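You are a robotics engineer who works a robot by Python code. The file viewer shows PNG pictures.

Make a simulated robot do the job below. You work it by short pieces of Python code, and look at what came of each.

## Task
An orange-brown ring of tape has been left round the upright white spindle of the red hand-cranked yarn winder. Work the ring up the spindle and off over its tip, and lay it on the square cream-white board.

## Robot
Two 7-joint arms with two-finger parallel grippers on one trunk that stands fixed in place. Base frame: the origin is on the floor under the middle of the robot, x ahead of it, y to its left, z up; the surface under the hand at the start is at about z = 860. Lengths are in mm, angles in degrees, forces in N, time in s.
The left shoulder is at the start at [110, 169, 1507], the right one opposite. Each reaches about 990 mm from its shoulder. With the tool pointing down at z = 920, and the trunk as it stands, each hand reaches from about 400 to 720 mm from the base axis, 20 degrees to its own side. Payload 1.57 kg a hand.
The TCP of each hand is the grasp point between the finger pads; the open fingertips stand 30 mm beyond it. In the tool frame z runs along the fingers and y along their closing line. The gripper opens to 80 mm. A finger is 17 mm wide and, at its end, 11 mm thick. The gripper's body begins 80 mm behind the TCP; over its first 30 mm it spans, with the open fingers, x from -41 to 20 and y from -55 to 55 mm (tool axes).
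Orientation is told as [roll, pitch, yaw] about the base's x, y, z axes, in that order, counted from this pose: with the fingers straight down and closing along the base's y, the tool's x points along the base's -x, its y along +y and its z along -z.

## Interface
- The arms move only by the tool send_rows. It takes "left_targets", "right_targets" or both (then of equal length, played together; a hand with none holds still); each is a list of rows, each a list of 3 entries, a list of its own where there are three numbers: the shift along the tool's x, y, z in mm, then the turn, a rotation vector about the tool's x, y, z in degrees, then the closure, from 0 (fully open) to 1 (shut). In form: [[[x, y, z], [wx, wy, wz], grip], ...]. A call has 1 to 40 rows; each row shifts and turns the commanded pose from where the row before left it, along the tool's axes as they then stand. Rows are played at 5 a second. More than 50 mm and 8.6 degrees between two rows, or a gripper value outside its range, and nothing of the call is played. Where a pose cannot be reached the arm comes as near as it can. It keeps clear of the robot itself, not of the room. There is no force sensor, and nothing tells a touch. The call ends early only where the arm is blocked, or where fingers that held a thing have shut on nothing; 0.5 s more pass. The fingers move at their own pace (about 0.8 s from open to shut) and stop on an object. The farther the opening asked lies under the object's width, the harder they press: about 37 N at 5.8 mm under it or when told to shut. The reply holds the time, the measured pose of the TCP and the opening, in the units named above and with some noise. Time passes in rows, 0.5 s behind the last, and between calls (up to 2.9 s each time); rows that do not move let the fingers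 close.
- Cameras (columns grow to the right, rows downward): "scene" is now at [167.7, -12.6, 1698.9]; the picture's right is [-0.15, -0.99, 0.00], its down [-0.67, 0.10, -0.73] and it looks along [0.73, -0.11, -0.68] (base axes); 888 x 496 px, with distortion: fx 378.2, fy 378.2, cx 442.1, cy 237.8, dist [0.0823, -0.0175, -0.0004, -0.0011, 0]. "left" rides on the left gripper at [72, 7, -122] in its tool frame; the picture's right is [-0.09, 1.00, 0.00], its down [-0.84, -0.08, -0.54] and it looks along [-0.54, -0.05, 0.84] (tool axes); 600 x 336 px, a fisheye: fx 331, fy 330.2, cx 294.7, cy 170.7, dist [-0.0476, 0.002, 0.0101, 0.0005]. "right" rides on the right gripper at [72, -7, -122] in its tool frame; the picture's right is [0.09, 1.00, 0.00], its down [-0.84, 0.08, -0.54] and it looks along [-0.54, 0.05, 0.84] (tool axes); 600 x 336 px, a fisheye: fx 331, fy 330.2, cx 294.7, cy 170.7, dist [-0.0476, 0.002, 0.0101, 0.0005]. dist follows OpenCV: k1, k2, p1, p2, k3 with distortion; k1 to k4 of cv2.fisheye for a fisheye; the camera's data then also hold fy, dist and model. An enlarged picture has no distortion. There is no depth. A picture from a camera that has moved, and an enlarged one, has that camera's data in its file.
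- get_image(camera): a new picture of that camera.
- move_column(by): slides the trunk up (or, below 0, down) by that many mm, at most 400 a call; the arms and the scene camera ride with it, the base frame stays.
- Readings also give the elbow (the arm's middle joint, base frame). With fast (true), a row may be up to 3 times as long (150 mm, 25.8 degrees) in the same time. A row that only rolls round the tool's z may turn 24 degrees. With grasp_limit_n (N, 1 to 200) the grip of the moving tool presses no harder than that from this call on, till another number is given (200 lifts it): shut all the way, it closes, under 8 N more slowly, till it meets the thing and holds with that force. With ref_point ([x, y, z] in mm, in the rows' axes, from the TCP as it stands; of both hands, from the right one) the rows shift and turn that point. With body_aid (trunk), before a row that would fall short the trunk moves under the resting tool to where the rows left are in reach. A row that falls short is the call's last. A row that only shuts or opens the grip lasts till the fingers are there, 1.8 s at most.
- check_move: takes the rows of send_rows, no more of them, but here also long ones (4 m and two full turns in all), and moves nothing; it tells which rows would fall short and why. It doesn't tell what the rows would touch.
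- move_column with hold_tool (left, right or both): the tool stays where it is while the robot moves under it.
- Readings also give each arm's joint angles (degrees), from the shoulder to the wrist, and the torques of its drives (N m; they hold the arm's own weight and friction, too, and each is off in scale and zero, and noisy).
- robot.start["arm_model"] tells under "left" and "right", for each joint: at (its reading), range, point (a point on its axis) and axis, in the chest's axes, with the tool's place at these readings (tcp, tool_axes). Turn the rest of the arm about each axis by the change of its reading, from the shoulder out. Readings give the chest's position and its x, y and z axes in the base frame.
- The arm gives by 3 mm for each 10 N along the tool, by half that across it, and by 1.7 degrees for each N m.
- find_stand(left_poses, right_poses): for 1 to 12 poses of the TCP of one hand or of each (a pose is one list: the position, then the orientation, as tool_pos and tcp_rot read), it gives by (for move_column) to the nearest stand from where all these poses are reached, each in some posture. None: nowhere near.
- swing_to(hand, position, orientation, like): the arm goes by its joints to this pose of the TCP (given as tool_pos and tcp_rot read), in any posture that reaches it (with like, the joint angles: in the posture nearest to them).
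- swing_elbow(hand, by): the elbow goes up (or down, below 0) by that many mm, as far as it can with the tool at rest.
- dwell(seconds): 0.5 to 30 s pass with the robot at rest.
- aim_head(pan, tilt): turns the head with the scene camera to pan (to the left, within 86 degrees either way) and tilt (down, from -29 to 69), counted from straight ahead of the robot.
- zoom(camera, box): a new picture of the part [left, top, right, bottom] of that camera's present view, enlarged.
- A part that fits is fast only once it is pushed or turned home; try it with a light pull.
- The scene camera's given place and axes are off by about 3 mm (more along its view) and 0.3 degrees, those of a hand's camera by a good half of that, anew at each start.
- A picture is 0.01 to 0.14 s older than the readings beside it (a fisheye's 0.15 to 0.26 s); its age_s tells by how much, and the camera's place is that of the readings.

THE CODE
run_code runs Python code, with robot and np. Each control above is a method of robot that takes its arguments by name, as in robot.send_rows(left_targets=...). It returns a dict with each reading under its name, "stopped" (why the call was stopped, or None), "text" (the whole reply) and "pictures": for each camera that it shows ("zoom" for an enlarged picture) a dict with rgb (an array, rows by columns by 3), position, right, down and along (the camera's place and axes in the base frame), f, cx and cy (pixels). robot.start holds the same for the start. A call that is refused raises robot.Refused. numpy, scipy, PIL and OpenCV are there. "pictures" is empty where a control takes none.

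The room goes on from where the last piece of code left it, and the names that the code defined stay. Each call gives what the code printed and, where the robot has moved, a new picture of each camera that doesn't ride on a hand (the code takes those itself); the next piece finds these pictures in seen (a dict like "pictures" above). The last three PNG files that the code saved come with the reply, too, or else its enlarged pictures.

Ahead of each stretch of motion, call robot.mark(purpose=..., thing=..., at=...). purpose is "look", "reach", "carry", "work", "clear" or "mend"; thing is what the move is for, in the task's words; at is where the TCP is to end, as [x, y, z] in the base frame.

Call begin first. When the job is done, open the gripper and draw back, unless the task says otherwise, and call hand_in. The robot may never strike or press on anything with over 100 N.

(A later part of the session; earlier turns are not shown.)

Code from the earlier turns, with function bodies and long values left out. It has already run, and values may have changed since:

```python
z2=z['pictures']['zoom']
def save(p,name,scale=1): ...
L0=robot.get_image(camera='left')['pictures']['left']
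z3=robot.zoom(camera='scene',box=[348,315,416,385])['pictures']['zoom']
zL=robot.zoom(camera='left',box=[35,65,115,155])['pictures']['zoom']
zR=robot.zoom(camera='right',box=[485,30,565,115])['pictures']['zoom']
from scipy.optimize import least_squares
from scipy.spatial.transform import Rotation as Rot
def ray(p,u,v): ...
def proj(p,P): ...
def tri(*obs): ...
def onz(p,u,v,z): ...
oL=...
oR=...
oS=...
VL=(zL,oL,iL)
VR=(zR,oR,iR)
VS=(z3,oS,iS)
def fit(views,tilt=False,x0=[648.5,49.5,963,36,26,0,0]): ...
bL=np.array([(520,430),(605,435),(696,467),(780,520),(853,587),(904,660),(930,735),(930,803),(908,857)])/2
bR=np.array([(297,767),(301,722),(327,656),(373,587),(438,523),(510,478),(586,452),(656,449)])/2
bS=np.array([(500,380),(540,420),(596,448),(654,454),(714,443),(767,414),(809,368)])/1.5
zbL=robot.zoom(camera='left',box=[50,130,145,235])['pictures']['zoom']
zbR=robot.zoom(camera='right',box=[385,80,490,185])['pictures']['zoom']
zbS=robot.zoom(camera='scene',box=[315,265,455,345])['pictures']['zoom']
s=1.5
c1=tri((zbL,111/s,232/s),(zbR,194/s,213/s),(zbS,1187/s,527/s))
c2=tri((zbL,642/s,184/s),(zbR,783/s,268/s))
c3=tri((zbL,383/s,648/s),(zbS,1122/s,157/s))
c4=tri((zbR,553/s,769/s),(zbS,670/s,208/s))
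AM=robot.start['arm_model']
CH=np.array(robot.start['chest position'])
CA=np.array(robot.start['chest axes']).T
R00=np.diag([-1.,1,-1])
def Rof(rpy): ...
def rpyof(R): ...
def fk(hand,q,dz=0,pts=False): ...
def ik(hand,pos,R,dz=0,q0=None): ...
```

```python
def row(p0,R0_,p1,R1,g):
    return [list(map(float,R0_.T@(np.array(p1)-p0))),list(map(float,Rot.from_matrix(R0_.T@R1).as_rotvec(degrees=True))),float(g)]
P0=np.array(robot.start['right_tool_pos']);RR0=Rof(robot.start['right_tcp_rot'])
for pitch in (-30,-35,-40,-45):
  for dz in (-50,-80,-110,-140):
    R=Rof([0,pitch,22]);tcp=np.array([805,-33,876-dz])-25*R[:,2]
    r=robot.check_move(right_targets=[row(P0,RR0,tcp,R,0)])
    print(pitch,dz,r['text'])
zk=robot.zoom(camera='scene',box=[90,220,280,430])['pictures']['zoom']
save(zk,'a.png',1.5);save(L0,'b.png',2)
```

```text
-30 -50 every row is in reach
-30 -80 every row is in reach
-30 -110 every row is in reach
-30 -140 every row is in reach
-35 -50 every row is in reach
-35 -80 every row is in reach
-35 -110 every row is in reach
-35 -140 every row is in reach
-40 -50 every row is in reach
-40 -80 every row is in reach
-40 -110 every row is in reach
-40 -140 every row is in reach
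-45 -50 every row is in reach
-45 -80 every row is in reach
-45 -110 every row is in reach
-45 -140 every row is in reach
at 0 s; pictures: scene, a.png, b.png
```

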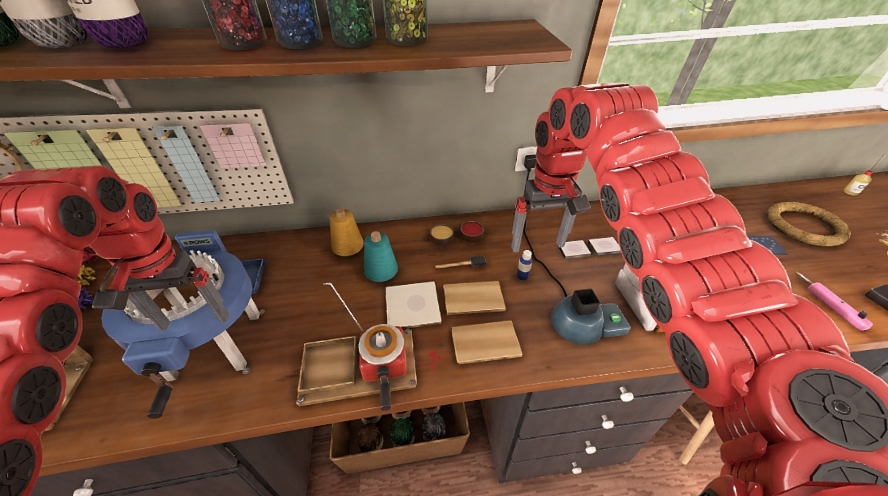

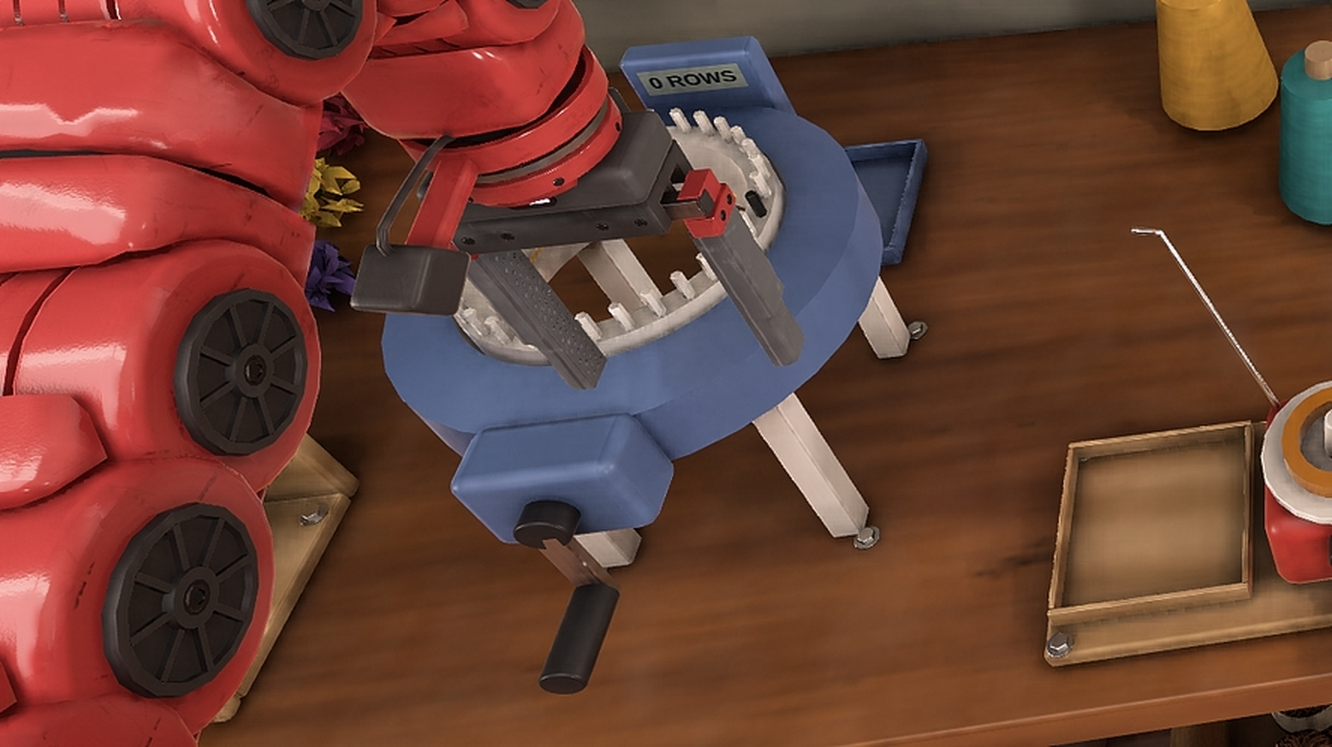

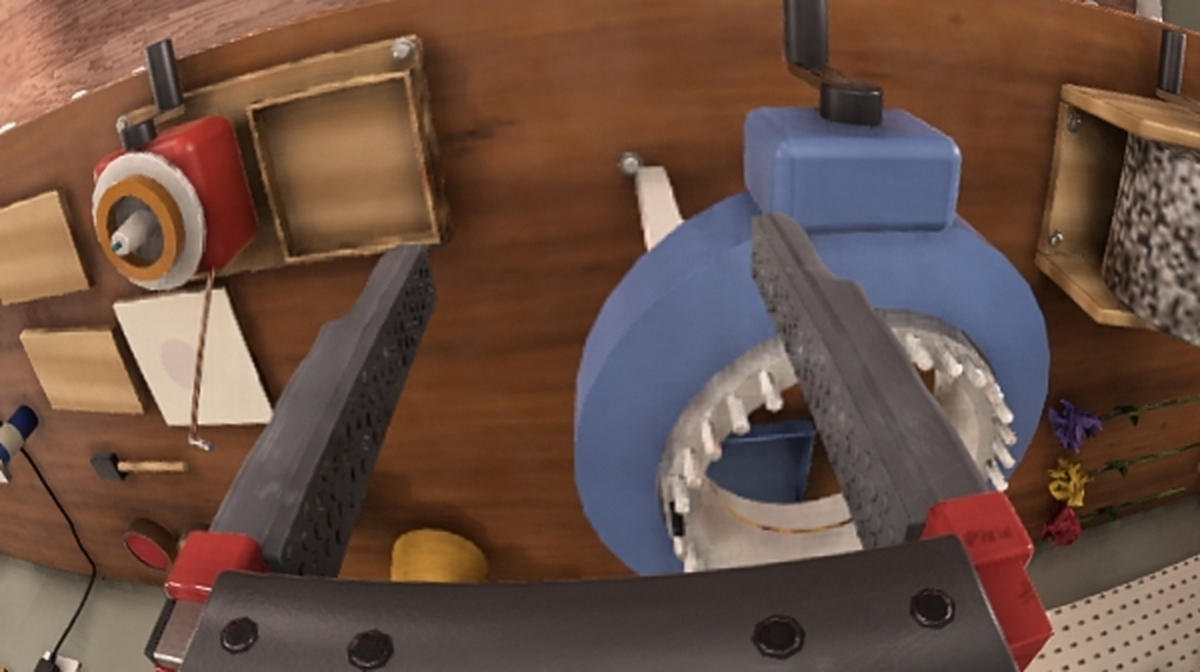

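```python
print('gearbox corner',tri((zk,607/1.5,462/1.5),(L0,786/2,148/2)))
print('gearbox back corner',tri((zk,480/1.5,430/1.5),(L0,950/2,228/2)))
for pitch in (-15,-20,-25,-30,-35,-40,-45):
  for dz in (0,-25,-50,-80):
    R=Rof([0,pitch,20]);tcp=np.array([807,-32,876-dz])-25*R[:,2]
    r=robot.check_move(right_targets=[row(P0,RR0,tcp,R,0)])
    print(pitch,dz,r['text'])
```

```text
gearbox corner (array([ 618. ,  412.8, 1069.9]), [3.3, 3.3])
gearbox back corner (array([ 649.9,  485. , 1069.7]), [2.6, 2.6])
-15 0 right hand would fall short: row 1 (row 1: the arm can't take that pose from this posture; short by 146.0 mm and 8.0 degrees; no clear posture reaches the last pose from here; it does with the tool turned by [10.0, -28.0, 0.0] degrees about the base axes; with body_aid the robot looks for a place from which the rows are in reach)
-15 -25 right hand would fall short: row 1 (row 1: the arm can't take that pose from this posture; short by 129.0 mm and 8.0 degrees; no clear posture reaches the last pose from here; it does with the tool turned by [10.0, -28.0, 0.0] degrees about the base axes; with body_aid the robot looks for a place from which the rows are in reach)
-15 -50 right hand would fall short: row 1 (row 1: the arm can't take that pose from this posture; short by 113.0 mm and 7.0 degrees; no clear posture reaches the last pose from here; it does with the tool turned by [5.0, -14.0, 0.0] degrees about the base axes; with body_aid the robot looks for a place from which the rows are in reach)
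-15 -80 right hand would fall short: row 1 (row 1: the arm can't take that pose from this posture; short by 99.0 mm and 7.0 degrees; no clear posture reaches the last pose from here; it does with the tool turned by [5.0, -14.0, 0.0] degrees about the base axes; with body_aid the robot looks for a place from which the rows are in reach)
-20 0 right hand would fall short: row 1 (row 1: the arm can't take that pose from this posture; short by 100.0 mm and 6.0 degrees; the last pose is in reach with the trunk moved by -200.0 mm; with body_aid the robot looks for a place from which the rows are in reach)
-20 -25 right hand would fall short: row 1 (row 1: the arm can't take that pose from this posture; short by 84.0 mm and 7.0 degrees; the last pose is in reach with the trunk moved by -150.0 mm; with body_aid the robot looks for a place from which the rows are in reach)
-20 -50 right hand would fall short: row 1 (row 1: the arm can't take that pose from this posture; short by 68.0 mm and 6.0 degrees; the last pose is in reach with the trunk moved by -150.0 mm; with body_aid the robot looks for a place from which the rows are in reach)
-20 -80 right hand would fall short: row 1 (row 1: the arm can't take that pose from this posture; short by 45.0 mm and 4.0 degrees; the last pose is in reach with the trunk moved by -100.0 mm; with body_aid the robot looks for a place from which the rows are in reach)
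-25 0 right hand would fall short: row 1 (row 1: the arm can't take that pose from this posture; short by 58.0 mm and 5.0 degrees; the last pose is in reach with the trunk moved by -100.0 mm; with body_aid the robot looks for a place from which the rows are in reach)
-25 -25 right hand would fall short: row 1 (row 1: the arm can't take that pose from this posture; short by 43.0 mm and 3.0 degrees; the last pose is in reach with the trunk moved by -50.0 mm; with body_aid the robot looks for a place from which the rows are in reach)
-25 -50 right hand would fall short: row 1 (row 1: the arm can't take that pose from this posture; short by 20.0 mm and 2.0 degrees; the last pose is in reach with the trunk moved by -50.0 mm; with body_aid the robot looks for a place from which the rows are in reach)
-25 -80 every row is in reach
-30 0 right hand would fall short: row 1 (row 1: the arm can't take that pose from this posture; short by 24.0 mm and 2.0 degrees; the last pose is in reach with the trunk moved by -50.0 mm; with body_aid the robot looks for a place from which the rows are in reach)
-30 -25 right hand would fall short: row 1 (row 1: the arm can't take that pose from this posture; short by 6.0 mm and 1.0 degrees; the last pose is in reach with the trunk moved by -50.0 mm; with body_aid the robot looks for a place from which the rows are in reach)
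-30 -50 every row is in reach
-30 -80 every row is in reach
-35 0 every row is in reach
-35 -25 every row is in reach
-35 -50 every row is in reach
-35 -80 every row is in reach
-40 0 every row is in reach
-40 -25 every row is in reach
-40 -50 every row is in reach
-40 -80 every row is in reach
-45 0 every row is in reach
-45 -25 every row is in reach
-45 -50 every row is in reach
-45 -80 every row is in reach
at 0 s; pictures: scene
```

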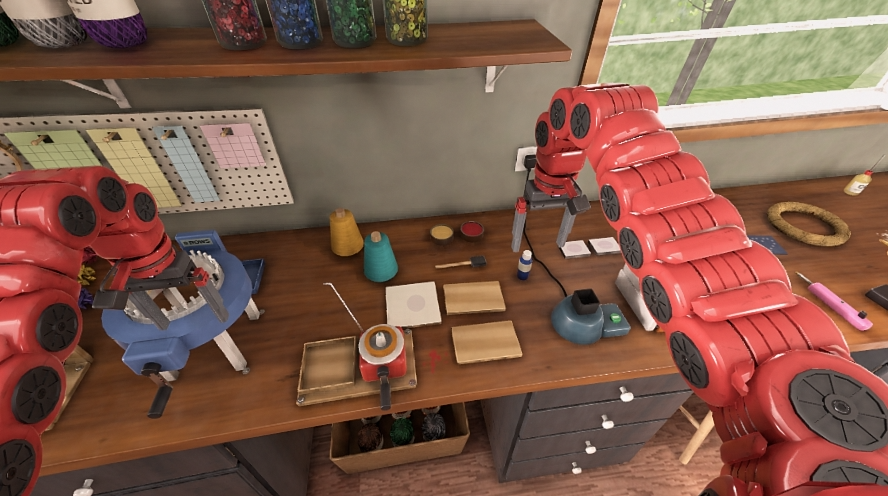

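```python
for pitch in (-35,-38,-42):
  for yaw in (22,30,36):
   for ex in (0,10,20):
    R=Rof([0,pitch,yaw]);tcp=np.array([807+ex,-34,876-ex/2])-27*R[:,2]
    r=robot.check_move(right_targets=[row(P0,RR0,tcp,R,0)])
    print(pitch,yaw,ex,r['text'][:130])
for p,oo in ((zL,oL),(zR,oR),(z3,oS)):
    X=np.array([onz(p,u,v,964) for u,v in oo])[:,:2]
    c=least_squares(lambda c:np.linalg.norm(X-c[:2],axis=1)-c[2],[649,50,36]).x
    print(c.round(1),np.degrees(np.arctan2(X[:,1]-c[1],X[:,0]-c[0])).round())
zf=robot.zoom(camera='right',box=[165,60,435,230])['pictures']['zoom']
print({k:v for k,v in zf.items() if k!='rgb'})
save(zf,'a.png',2)
zf2=robot.zoom(camera='scene',box=[495,170,610,260])['pictures']['zoom']
save(zf2,'b.png',1.5)
```

```text
-35 22 0 every row is in reach
-35 22 10 right hand would fall short: row 1 (row 1: the arm can't take that pose from this posture; short by 20.0 mm and 2.0 degrees; the l
-35 22 20 right hand would fall short: row 1 (row 1: the arm can't take that pose from this posture; short by 42.0 mm and 4.0 degrees; the l
-35 30 0 right hand would fall short: row 1 (row 1: the arm can't take that pose from this posture; short by 11.0 mm and 1.0 degrees; the l
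-35 30 10 right hand would fall short: row 1 (row 1: the arm can't take that pose from this posture; short by 34.0 mm and 4.0 degrees; the l
-35 30 20 right hand would fall short: row 1 (row 1: the arm can't take that pose from this posture; short by 55.0 mm and 6.0 degrees; the l
-35 36 0 right hand would fall short: row 1 (row 1: the arm can't take that pose from this posture; short by 24.0 mm and 3.0 degrees; the l
-35 36 10 right hand would fall short: row 1 (row 1: the arm can't take that pose from this posture; short by 45.0 mm and 5.0 degrees; the l
-35 36 20 right hand would fall short: row 1 (row 1: the arm can't take that pose from this posture; short by 67.0 mm and 8.0 degrees; the l
-38 22 0 every row is in reach
-38 22 10 right hand would fall short: row 1 (row 1: the arm can't take that pose from this posture; short by 8.0 mm and 1.0 degrees; the la
-38 22 20 right hand would fall short: row 1 (row 1: the arm can't take that pose from this posture; short by 30.0 mm and 3.0 degrees; the l
-38 30 0 every row is in reach
-38 30 10 right hand would fall short: row 1 (row 1: the arm can't take that pose from this posture; short by 22.0 mm and 2.0 degrees; the l
-38 30 20 right hand would fall short: row 1 (row 1: the arm can't take that pose from this posture; short by 42.0 mm and 5.0 degrees; the l
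-38 36 0 right hand would fall short: row 1 (row 1: the arm can't take that pose from this posture; short by 13.0 mm and 2.0 degrees; the l
-38 36 10 right hand would fall short: row 1 (row 1: the arm can't take that pose from this posture; short by 34.0 mm and 4.0 degrees; the l
-38 36 20 right hand would fall short: row 1 (row 1: the arm can't take that pose from this posture; short by 55.0 mm and 7.0 degrees; the l
-42 22 0 every row is in reach
-42 22 10 every row is in reach
-42 22 20 right hand would fall short: row 1 (row 1: the arm can't take that pose from this posture; short by 17.0 mm and 2.0 degrees; the l
-42 30 0 every row is in reach
-42 30 10 right hand would fall short: row 1 (row 1: the arm can't take that pose from this posture; short by 11.0 mm and 1.0 degrees; the l
-42 30 20 right hand would fall short: row 1 (row 1: the arm can't take that pose from this posture; short by 30.0 mm and 4.0 degrees; the l
-42 36 0 right hand would fall short: row 1 (row 1: the arm can't take that pose from this posture; short by 6.0 mm and 1.0 degrees; the la
-42 36 10 right hand would fall short: row 1 (row 1: the arm can't take that pose from this posture; short by 24.0 mm and 3.0 degrees; the l
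-42 36 20 right hand would fall short: row 1 (row 1: the arm can't take that pose from this posture; short by 43.0 mm and 6.0 degrees; the l
[648.4  49.8  36.3] [-125. -144. -162.  180.  161.  143.  125.  108.   90.   72.   54.   37.   19.    1.  -17.  -36.  -70. -106.]
[649.6  50.7  35.8] [ -56.  -74.  -91. -110. -128. -146. -164.  179.  161.  144.  126.  109.   91.   33.   15.   -3.  -22.  -39.]
[647.7  48.5  35.9] [  91.   72.   53.   34.   15.   -5.  -24.  -46.  -67.  -87. -107. -127. -146. -164.  176.  157.  135.  112.]
{'position': array([ 602. , -288. , 1330.4]), 'right': array([-0.0913,  0.9958,  0.0016]), 'down': array([0.8368, 0.0758, 0.5422]), 'along': array([ 0.5398,  0.0508, -0.8402]), 'f': 655.1, 'cx': 286.4, 'cy': 359.7, 'age_s': 0.205}
at 0 s; pictures: scene, a.png, b.png
```

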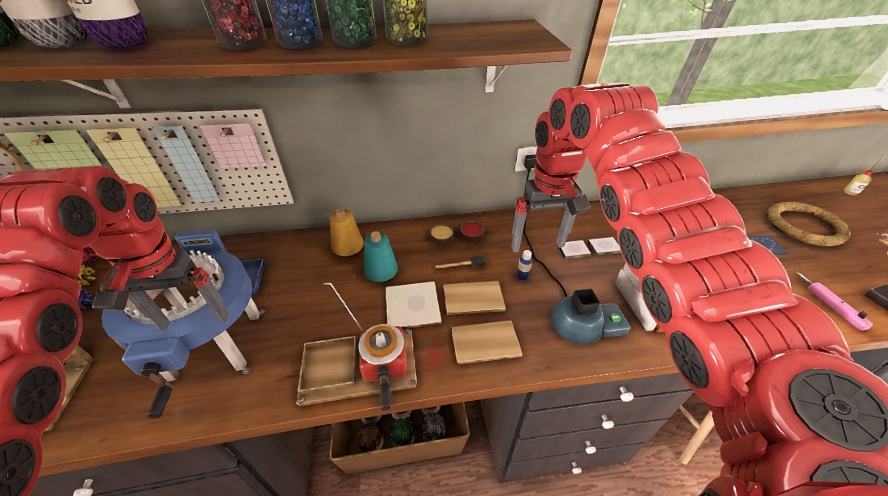

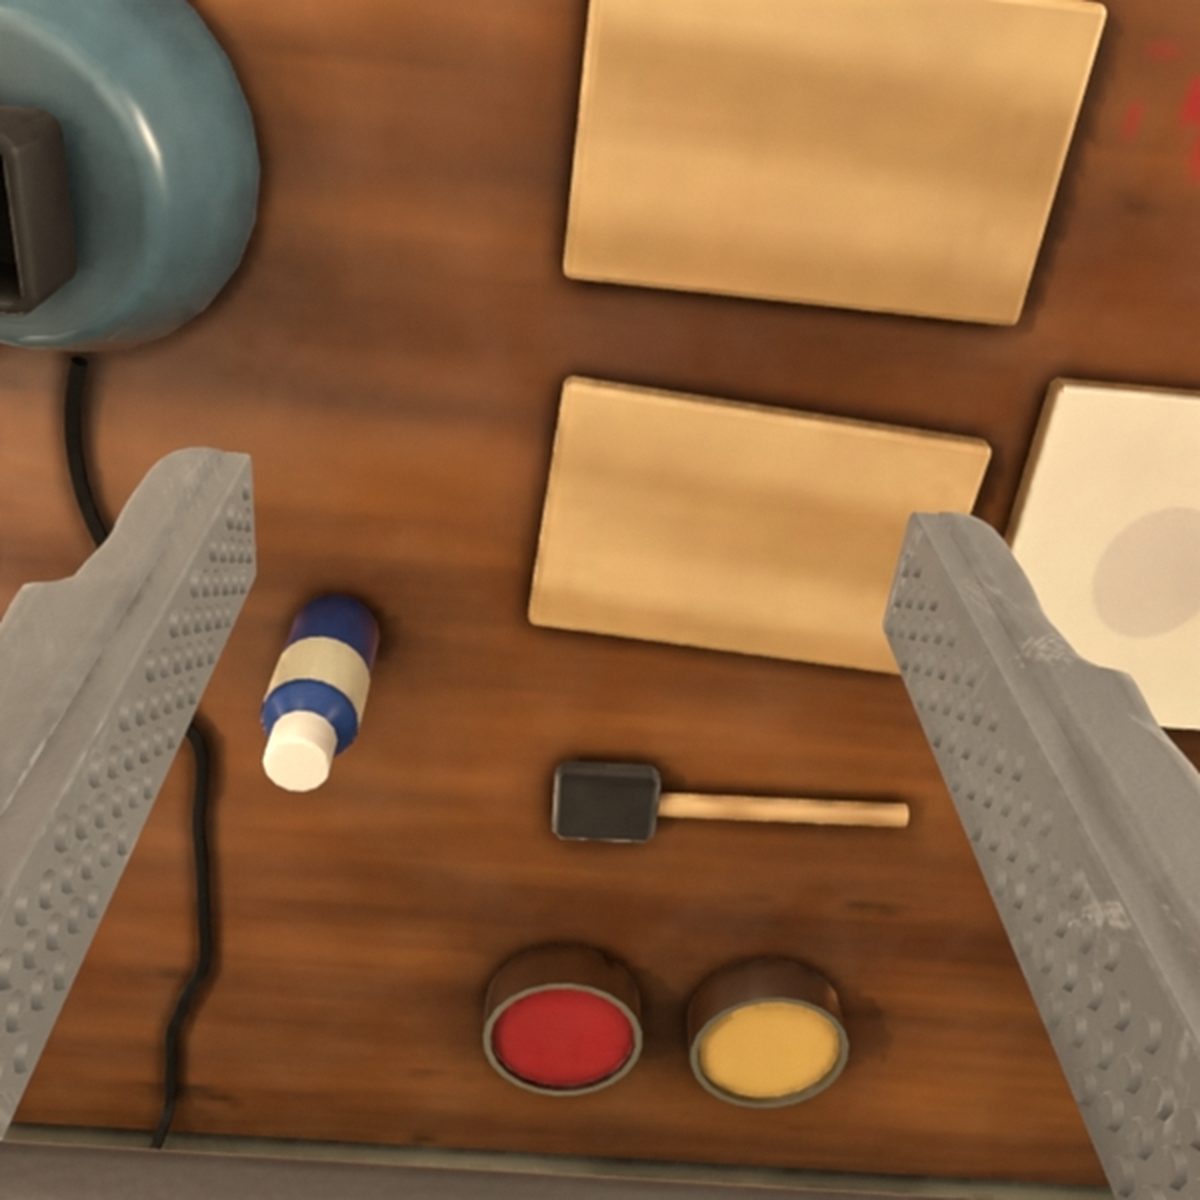

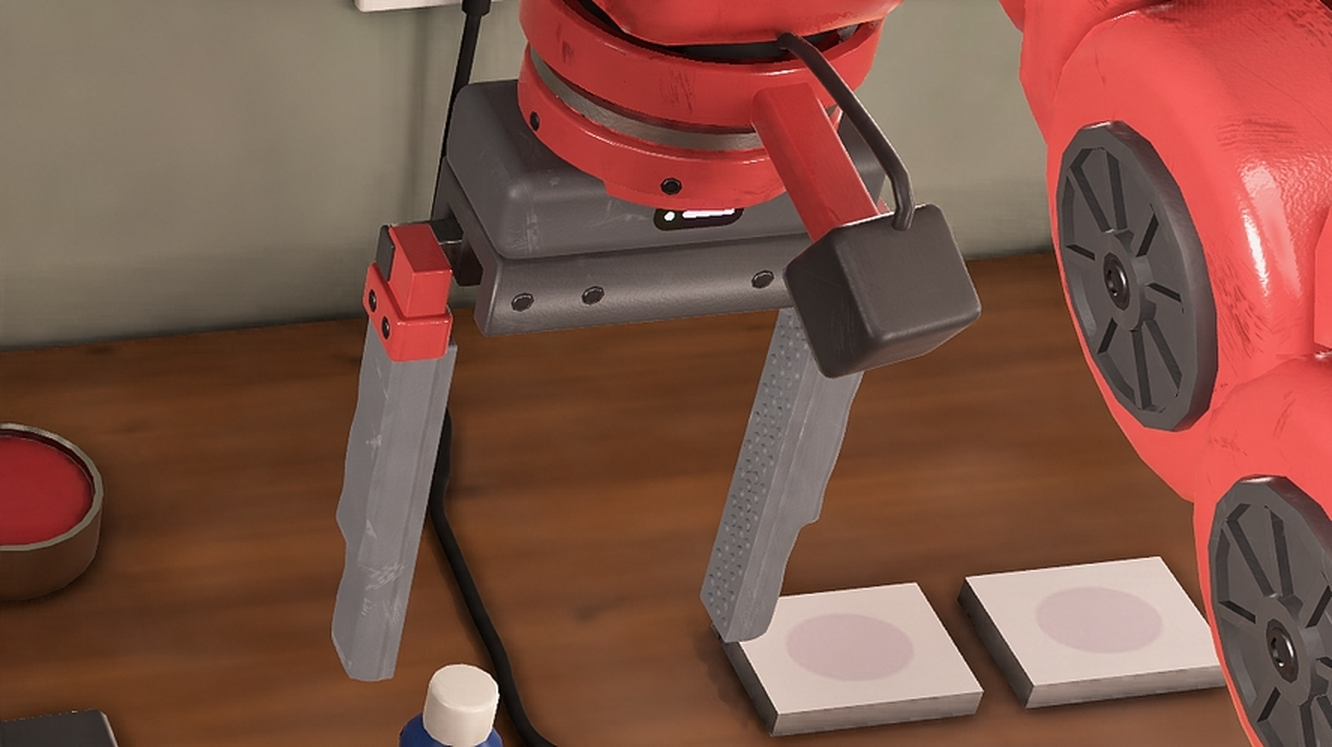

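```python
for (u,v,y) in ((249,455,-40),(256,575,-40),(912,513,40),(884,628,40)):
    o,d=ray(zf,u/2,v/2);o=RR0.T@(o-P0);d=RR0.T@d
    print((o+d*(y-o[1])/d[1]).round(1))
RG=Rof([0,-40,27]);fw=np.array([np.cos(np.radians(27)),np.sin(np.radians(27)),0])
corner=np.array([8.5,0,30])
ringc=np.array([648.8,50.0,952.2])
PG=ringc+[0,0,2.2]-1.0*fw-RG@corner
PRE=PG-55*RG[:,2]
UP=PG+[0,0,60]
boardc=np.array([803,-37,870.])
PL=PG-ringc+boardc
print(PG,PRE,PL)
way=[(P0,RR0),(PRE,RG),(PG,RG),(UP,RG),(PL+[0,0,130],RG),(PL,RG),(PL+[0,0,-8],RG),(PL+[6,0,-8],RG)]
print(robot.check_move(right_targets=[row(*way[i],*way[i+1],0) for i in range(len(way)-1)])['text'])
q=None
for p,R in way: 
    q,e=ik('right',p,R,0,q);print(q,e)
def bez(pts,t):
    pts=[np.array(p,float) for p in pts]
    while len(pts)>1: pts=[(1-t)*a+t*b for a,b in zip(pts,pts[1:])]
    return pts[0]
def ease(n): 
    t=np.arange(1,n+1)/n;return t*t*(3-2*t)
def rows_of(p0,R0_,poses,g):
    out=[]
    for p,R in poses:
        out.append(row(p0,R0_,p,R,g));p0,R0_=np.array(p),R
    return out
rv=Rot.from_matrix(RR0.T@RG).as_rotvec()
ctrl=[P0,P0+[-35,110,-35],PRE-70*RG[:,2],PRE]
poses=[(bez(ctrl,t),RR0@Rot.from_rotvec(rv*t).as_matrix()) for t in ease(16)]
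rows1=rows_of(P0,RR0,poses,0)
for (p,R),r in zip(poses,rows1): print(p.round(),np.linalg.norm(r[0]).round(),np.linalg.norm(r[1]).round(1))
print(robot.check_move(right_targets=rows1)['text'])
```

```text
[ 13.  -40.   19.9]
[ -2.6 -40.   20.9]
[ 8.3 40.  31.1]
[-8.  40.  30.8]
[636.52883493  43.7475291  982.84502798] [ 605.02879747   27.69745835 1024.97747235] [790.72883493 -43.2524709  900.64502798]
right hand would fall short: row 1, 2, 3, 4 (row 1: joint 3, 6 at its end (1 is at the shoulder); short by 297.0 mm and 40.0 degrees; the last pose is in reach with the trunk moved by -50.0 mm; with body_aid the robot looks for a place from which the rows are in reach)
[ 49.3  35.3 -24.7   3.   13.  -37.2   3.9] 0.0
[ 16.6  30.8 -26.6 -15.7  23.9   3.9 -14.9] 0.0
[  8.3  27.7 -17.7 -13.   21.3   2.7 -23.9] 0.0
[ 12.8  31.8 -23.5 -14.3  25.    1.2 -16.8] 0.0
[ 15.7  27.2 -12.9  -2.2  13.7 -12.  -26.7] 0.0
[  2.7  18.2  -2.6   7.4  17.6 -16.1 -33.6] 18.8
[  2.7  18.   -2.6   7.4  17.6 -15.8 -33.8] 23.0
[  2.7  18.1  -2.6   7.4  17.4 -15.8 -33.6] 27.8
[ 672. -276. 1208.] 4.0 0.5
[ 669. -265. 1205.] 12.0 1.5
[ 663. -247. 1198.] 19.0 2.4
[ 655. -224. 1189.] 27.0 3.1
[ 645. -195. 1177.] 33.0 3.6
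[ 633. -162. 1161.] 38.0 4.0
[ 622. -127. 1143.] 41.0 4.3
[ 611.  -92. 1124.] 41.0 4.5
[ 602.  -60. 1104.] 39.0 4.5
[ 596.  -32. 1085.] 35.0 4.3
[ 594.   -9. 1068.] 29.0 4.0
[ 594.    8. 1053.] 22.0 3.6
[ 597.   18. 1041.] 16.0 3.1
[ 600.   24. 1032.] 11.0 2.4
[ 604.   27. 1027.] 7.0 1.5
[ 605.   28. 1025.] 2.0 0.5
right hand would fall short: row 4, 5, 6, 7, 8, 9, 10, 11, 12, 13, 14, 15 (row 4: joint 3, 6 at its end (1 is at the shoulder); short by 5.0 mm and 1.0 degrees; another posture of the arm reaches the last pose; with body_aid the robot looks for a place from which the rows are in reach)
at 0 s; pictures: scene
```

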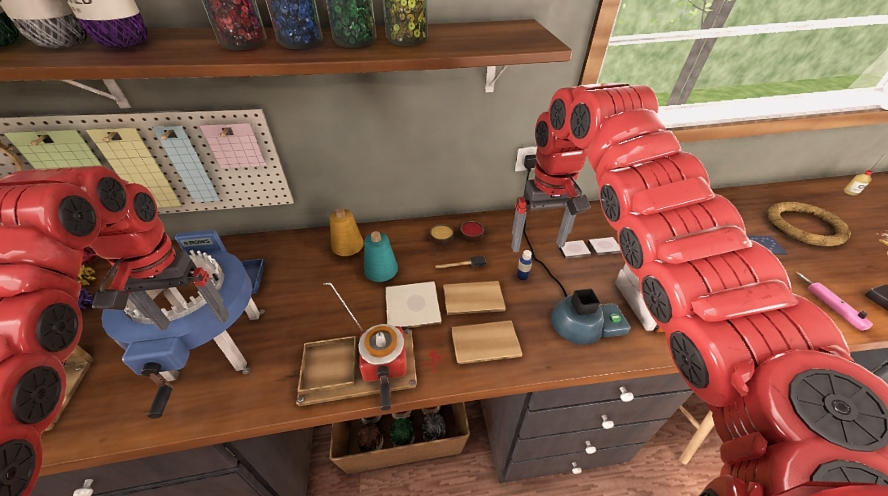

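```python
PRE=PG+[0,0,48]-12*fw
qs=np.array(robot.start['right_joint angles']);qe,e=ik('right',PRE,RG,0,qs);print(qe,e)
for t in np.linspace(0,1,6):
    p,R=fk('right',qs+(qe-qs)*t);print(p.round(),rpyof(R).round())
for name,ctrl in dict(line=[P0,PRE],a=[P0,P0+[15,110,-50],PRE+[12,-35,45],PRE],b=[P0,P0+[40,110,-50],PRE+[25,-50,45],PRE]).items():
    poses=[(bez(ctrl,t),RR0@Rot.from_rotvec(rv*t).as_matrix()) for t in ease(16)]
    rest=[(PG,RG),(UP,RG),(PL+[0,0,130],RG),(PL,RG)]
    print(name,robot.check_move(right_targets=rows_of(P0,RR0,poses+rest,0))['text'])
    print(name,robot.check_move(right_targets=rows_of(P0,RR0,poses+rest+[(PL+[0,0,-4],RG),(PL+[0,0,-8],RG)],0))['text'])
```

```text
[ 12.8  31.1 -23.6 -14.8  22.8   2.4 -15.5] 0.0
[ 669. -282. 1210.] [ 0.  0. -0.]
[ 700. -200. 1153.] [ 5. -8.  7.]
[ 707. -120. 1104.] [  8. -17.  12.]
[ 694.  -50. 1066.] [  8. -25.  15.]
[ 665.    3. 1041.] [  6. -33.  20.]
[ 626.   39. 1031.] [  0. -40.  27.]
line right hand would fall short: row 5, 6, 7, 8, 9, 10, 11, 12, 13, 14, 15, 16, 17, 18, 19 (row 5: joint 3, 6 at its end (1 is at the shoulder); short by 16.0 mm and 2.0 degrees; another posture of the arm reaches the last pose; with body_aid the robot looks for a place from which the rows are in reach)
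line right hand would fall short: row 5, 6, 7, 8, 9, 10, 11, 12, 13, 14, 15, 16, 17, 18, 19 (row 5: joint 3, 6 at its end (1 is at the shoulder); short by 16.0 mm and 2.0 degrees; another posture of the arm reaches the last pose; with body_aid the robot looks for a place from which the rows are in reach)
a right hand would fall short: row 6, 7, 8, 9, 10, 11, 12, 13, 14, 15, 16, 17, 18, 19 (row 6: joint 3, 6 at its end (1 is at the shoulder); short by 29.0 mm and 3.0 degrees; another posture of the arm reaches the last pose; with body_aid the robot looks for a place from which the rows are in reach)
a right hand would fall short: row 6, 7, 8, 9, 10, 11, 12, 13, 14, 15, 16, 17, 18, 19 (row 6: joint 3, 6 at its end (1 is at the shoulder); short by 29.0 mm and 3.0 degrees; another posture of the arm reaches the last pose; with body_aid the robot looks for a place from which the rows are in reach)
b every row is in reach
b every row is in reach
at 0 s; pictures: scene
```

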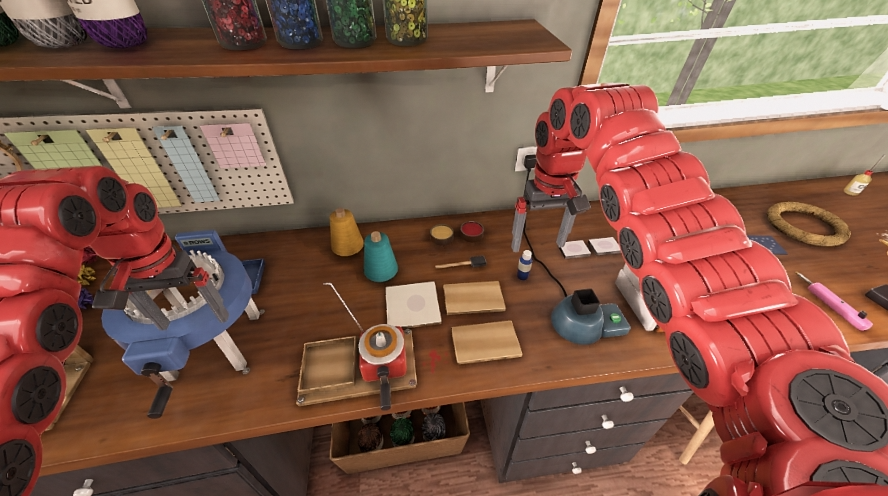

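```python
ctrl=[P0,P0+[48,115,-75],PRE+[36,-55,42],PRE]
poses=[(bez(ctrl,t),RR0@Rot.from_rotvec(rv*t).as_matrix()) for t in ease(16)]
chk=robot.check_move(right_targets=rows_of(P0,RR0,poses+rest,0))['text'];print(chk)
if chk.startswith('every'):
    robot.mark(purpose='reach',thing='orange-brown ring of tape',at=[float(v) for v in PG])
    r=robot.send_rows(right_targets=rows_of(P0,RR0,poses,0));print(r['text'])
    cur=(PRE.copy(),RG.copy())
    g=robot.get_image(camera='right');R1=g['pictures']['right'];save(R1,'a.png',2)
    zr1=robot.zoom(camera='right',box=[175,0,425,230])['pictures']['zoom'];save(zr1,'b.png',2)
    print({k:v for k,v in zr1.items() if k!='rgb'});print(g['text'])
```

```text
every row is in reach
t: 5.0
left_tool_pos: [623.0, 346.3, 1166.7]
left_tcp_rot: [-0.1, 0.1, 0.0]
left_gripper_width: 80.1
left_joint angles: [70.9, 31.4, -34.1, 5.8, 4.4, -38.3, -0.8]
left_joint torques: [0.19, 8.31, 1.12, 2.21, -0.1, 0.0, 0.19]
left_elbow: [427.7, 341.4, 1395.4]
right_tool_pos: [624.1, 36.2, 1031.0]
right_tcp_rot: [0.3, -39.8, 26.7]
right_gripper_width: 80.1
right_joint angles: [-5.1, 5.7, -28.5, 28.1, -39.1, -29.0, -37.0]
right_joint torques: [-0.39, 10.17, -3.47, 1.99, 0.66, 0.49, -0.04]
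right_elbow: [297.0, -4.3, 1167.4]
right joints allow a turn about the tool's z of: [210.0, -200.0]
trunk travel left (down, up): [-821.0, 69.0]
chest position: [1.7, 2.8, 1422.3]
chest axes: [[1.0, 0.0, -0.0027], [0.0, 1.0, -0.0011], [0.0027, 0.0011, 1.0]]
head pan, tilt: [-8.9, 42.5]
{'position': array([ 508.3,  -28.3, 1078.1]), 'right': array([-0.5127,  0.8568, -0.0556]), 'down': array([0.2323, 0.2009, 0.9517]), 'along': array([ 0.8266,  0.475 , -0.302 ]), 'f': 665.2, 'cx': 285.4, 'cy': 442.0, 'age_s': 0.218}
taken
at 5 s; pictures: scene, a.png, b.png
```

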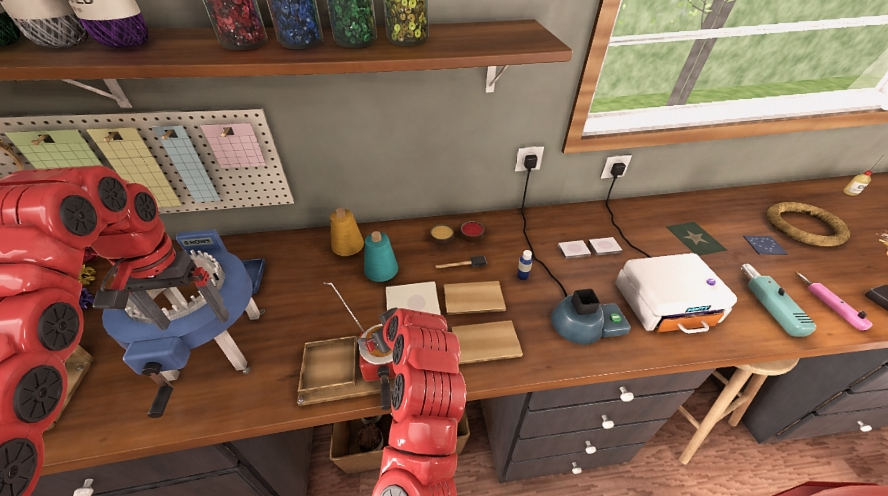

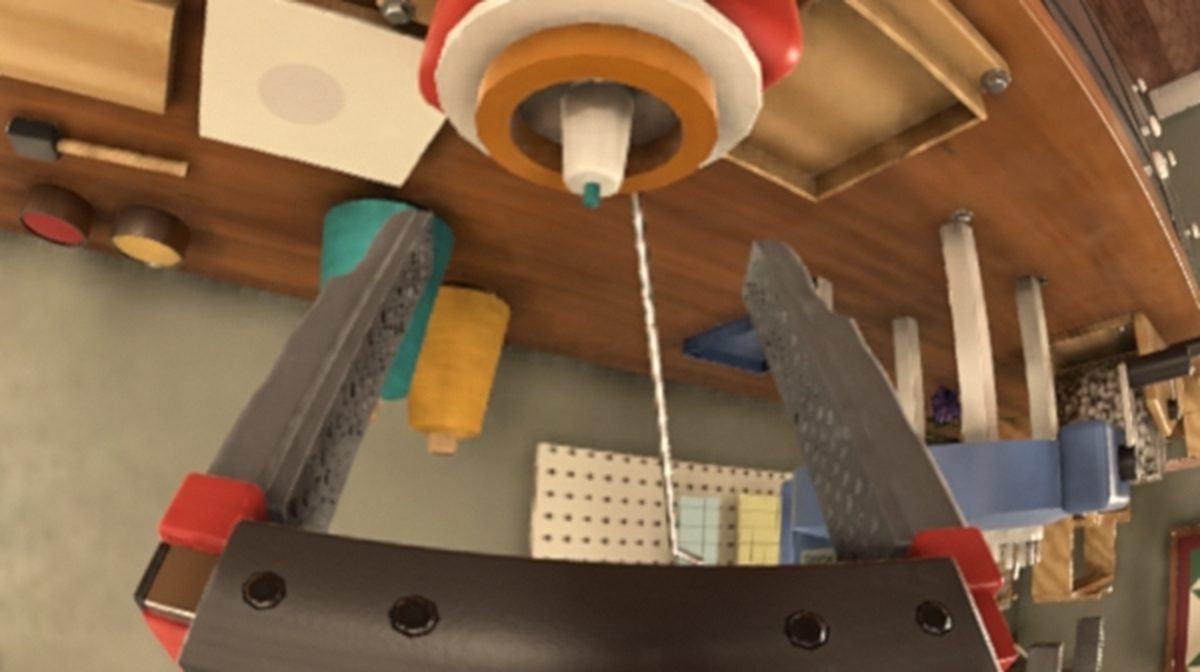

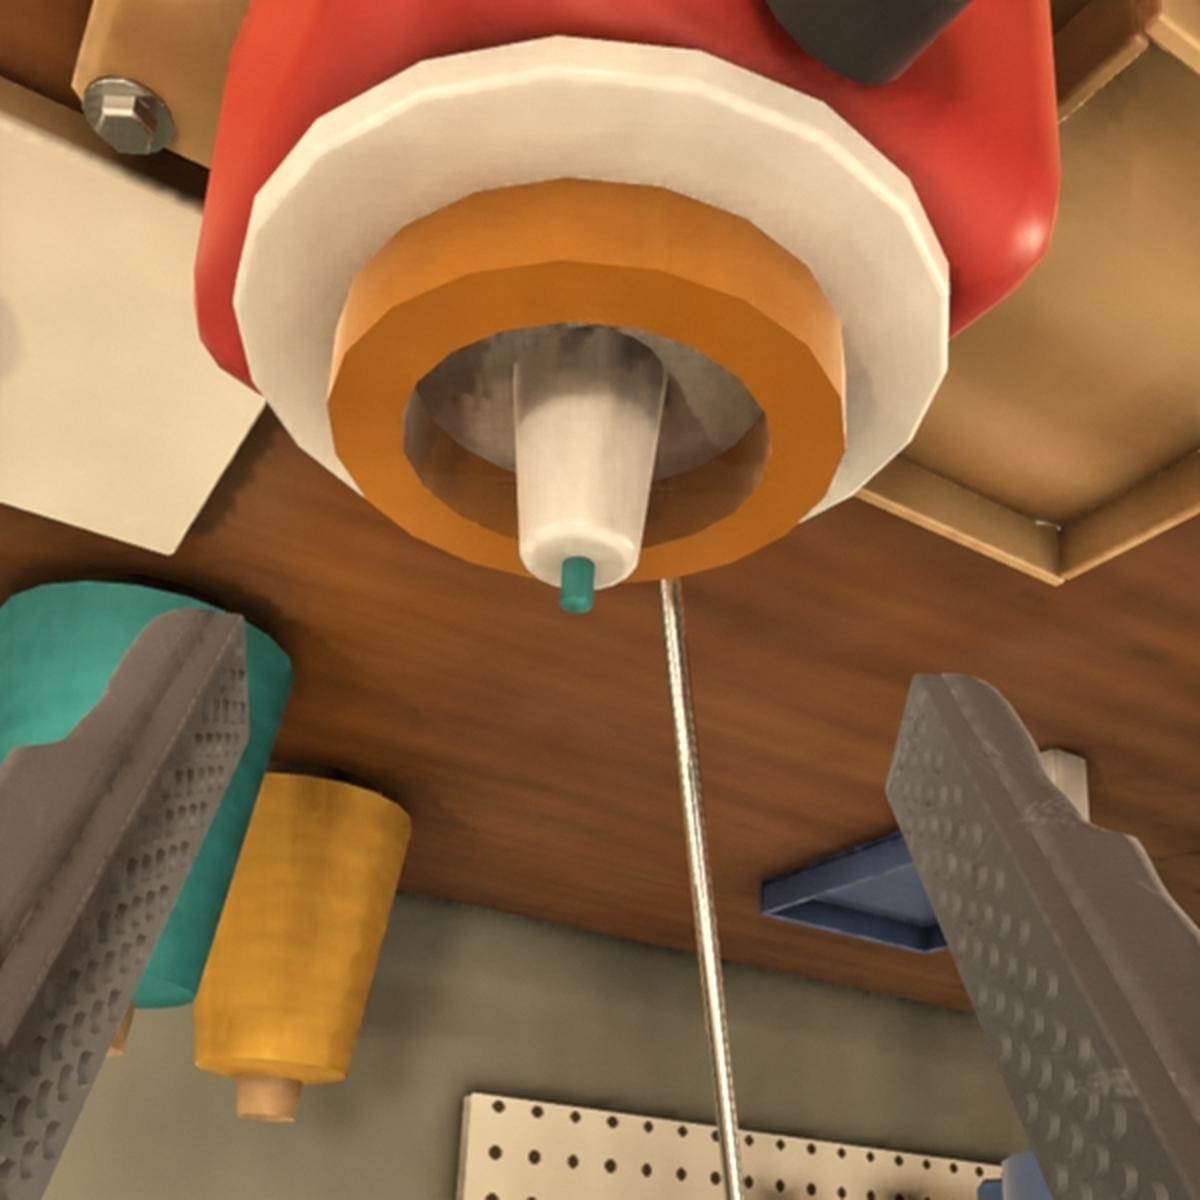

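```python
o1=np.array([(328,404),(346,351),(395,305),(473,272),(567,260),(666,269),(754,299),(814,343),(843,394),(844,449),(821,498),(783,538),(727,566),(665,580),(459,558),(402,528),(358,489),(334,449)])/2
i1=np.array([(404,423),(417,384),(454,351),(507,329),(572,322),(640,327),(700,347),(744,378),(767,414),(771,453),(757,489),(726,517),(685,537),(491,533),(447,512),(417,478)])/2
b1=np.array([(352,281),(401,230),(476,193),(568,178),(663,186),(747,219),(808,266),(839,320)])/2
V1=(zr1,o1,i1)
for n,v in (('1L',[V1,VL]),('1R',[V1,VR]),('1S',[V1,VS]),('all',[V1,VL,VR,VS])): print(n,fit(v))
def circ(p,pts,z):
    X=np.array([onz(p,u,v,z) for u,v in pts])[:,:2]
    return least_squares(lambda c:np.linalg.norm(X-c[:2],axis=1)-c[2],[*X.mean(0),36]).x.round(1)
for z in (962,963,964,965,966): print(z,circ(zr1,o1,z),circ(zr1,i1,z),circ(zr1,b1,z-12))
print(tri((zr1,576/2,605/2),(zL,467/2,779/2),(zR,698/2,724/2)))
Pm=np.array(r['right_tool_pos']);Rm=Rof(r['right_tcp_rot'])
print('cam in tool',Rm.T@(zr1['position']-Pm))
tips=[]
for (u,v) in ((243,615),(915,675)):
    o,d=ray(zr1,u/2,v/2);ot=Rm.T@(o-Pm);dt=Rm.T@d;k=(30-ot[2])/dt[2]
    tips.append(o+k*d);print((ot+k*dt).round(1),(o+k*d).round(1))
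print(np.mean(tips,0))
for i in range(4):
    g=robot.get_image(camera='right');print(g['pictures']['right']['position'],g['pictures']['right']['along'],[k for k in g])
```

```text
1L (array([648.07,  49.92, 963.72,  36.14,  26.01,   0.  ,   0.  ]), np.float64(0.46))
1R (array([649.6 ,  51.66, 962.27,  36.24,  26.15,   0.  ,   0.  ]), np.float64(0.64))
1S (array([646.61,  48.96, 964.89,  35.8 ,  25.74,   0.  ,   0.  ]), np.float64(0.7))
all (array([648.32,  49.79, 963.74,  36.01,  25.89,   0.  ,   0.  ]), np.float64(0.96))
962 [649.6  51.3  36.6] [649.8  51.3  26.4] [649.6  51.2  36.4]
963 [648.3  50.6  36.3] [648.6  50.6  26.2] [648.5  50.6  36.1]
964 [647.1  50.   36. ] [647.3  49.9  26. ] [647.4  50.   35.8]
965 [645.9  49.3  35.6] [646.1  49.2  25.7] [646.3  49.4  35.6]
966 [644.7  48.6  35.3] [644.9  48.5  25.5] [645.2  48.7  35.3]
(array([648.5,  50.2, 988.1]), [0.6, 0.6, 0.9])
cam in tool [  71.59729548   -4.95790557 -120.9857283 ]
[  9.5 -38.7  30. ] [ 652.2    7.2 1001.7]
[ 9.3 42.9 30. ] [ 615.4   80.1 1002.2]
[ 633.80909535   43.61190903 1001.96824852]
[ 508.3  -28.3 1078.1] [ 0.8266  0.475  -0.302 ] ['stopped', 'text', 'taken', 'pictures']
[ 508.3  -28.3 1078.1] [ 0.8266  0.475  -0.302 ] ['stopped', 'text', 'taken', 'pictures']
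[ 508.3  -28.3 1078.1] [ 0.8266  0.475  -0.302 ] ['stopped', 'text', 'taken', 'pictures']
[ 508.3  -28.3 1078.1] [ 0.8266  0.475  -0.302 ] ['stopped', 'text', 'taken', 'pictures']
at 5 s; pictures: none, as the robot has not moved
```

```python
lat=np.array([-fw[1],fw[0],0])
PG2=PG+1.0*fw-0.3*lat
ctrl=[PRE,PRE+9*fw+[0,0,-15],PG2+[0,0,20],PG2]
poses=[(bez(ctrl,t),RG) for t in ease(7)]
rest=[(PG2+[0,0,60],RG),(PL+[0,0,130],RG),(PL,RG),(PL+[0,0,-5],RG)]
chk=robot.check_move(right_targets=rows_of(*cur,poses+rest,0))['text'];print(chk)
if chk.startswith('every'):
    robot.mark(purpose='reach',thing='orange-brown ring of tape',at=[float(v) for v in PG2])
    r=robot.send_rows(right_targets=rows_of(*cur,poses,0));print(r['text'],PG2)
    cur=(PG2.copy(),RG.copy())
    zr2=robot.zoom(camera='right',box=[175,0,425,230])['pictures']['zoom'];save(zr2,'a.png',2)
    zl2=robot.zoom(camera='left',box=[35,65,115,155])['pictures']['zoom'];save(zl2,'b.png',2)
    print({k:v for k,v in zr2.items() if k!='rgb'})
```

```text
every row is in reach
t: 6.8
left_tool_pos: [622.9, 346.3, 1166.7]
left_tcp_rot: [-0.1, 0.1, 0.0]
left_gripper_width: 80.1
left_joint angles: [70.9, 31.4, -34.1, 5.8, 4.4, -38.3, -0.8]
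left_joint torques: [0.07, 8.92, 1.21, 2.29, -0.08, -0.01, 0.17]
left_elbow: [427.7, 341.4, 1395.4]
right_tool_pos: [635.1, 42.6, 984.0]
right_tcp_rot: [0.2, -39.7, 26.7]
right_gripper_width: 80.1
right_joint angles: [1.5, 4.8, -27.7, 24.8, -34.7, -25.6, -35.0]
right_joint torques: [0.31, 10.72, -4.19, 2.81, 0.72, 0.5, 0.01]
right_elbow: [299.8, -13.6, 1144.2]
right joints allow a turn about the tool's z of: [210.0, -190.0]
trunk travel left (down, up): [-821.0, 69.0]
chest position: [1.7, 2.8, 1422.3]
chest axes: [[1.0, 0.0, -0.0027], [0.0, 1.0, -0.0011], [0.0027, 0.0011, 1.0]]
head pan, tilt: [-8.9, 42.5] [637.5560386   43.93421764 982.84502798]
{'position': array([ 520.9,  -22.6, 1032.9]), 'right': array([-0.5133,  0.8563, -0.0565]), 'down': array([0.2327, 0.2021, 0.9513]), 'along': array([ 0.8261,  0.4751, -0.3031]), 'f': 665.2, 'cx': 285.4, 'cy': 442.0, 'age_s': 0.212}
at 7 s; pictures: scene, a.png, b.png
```

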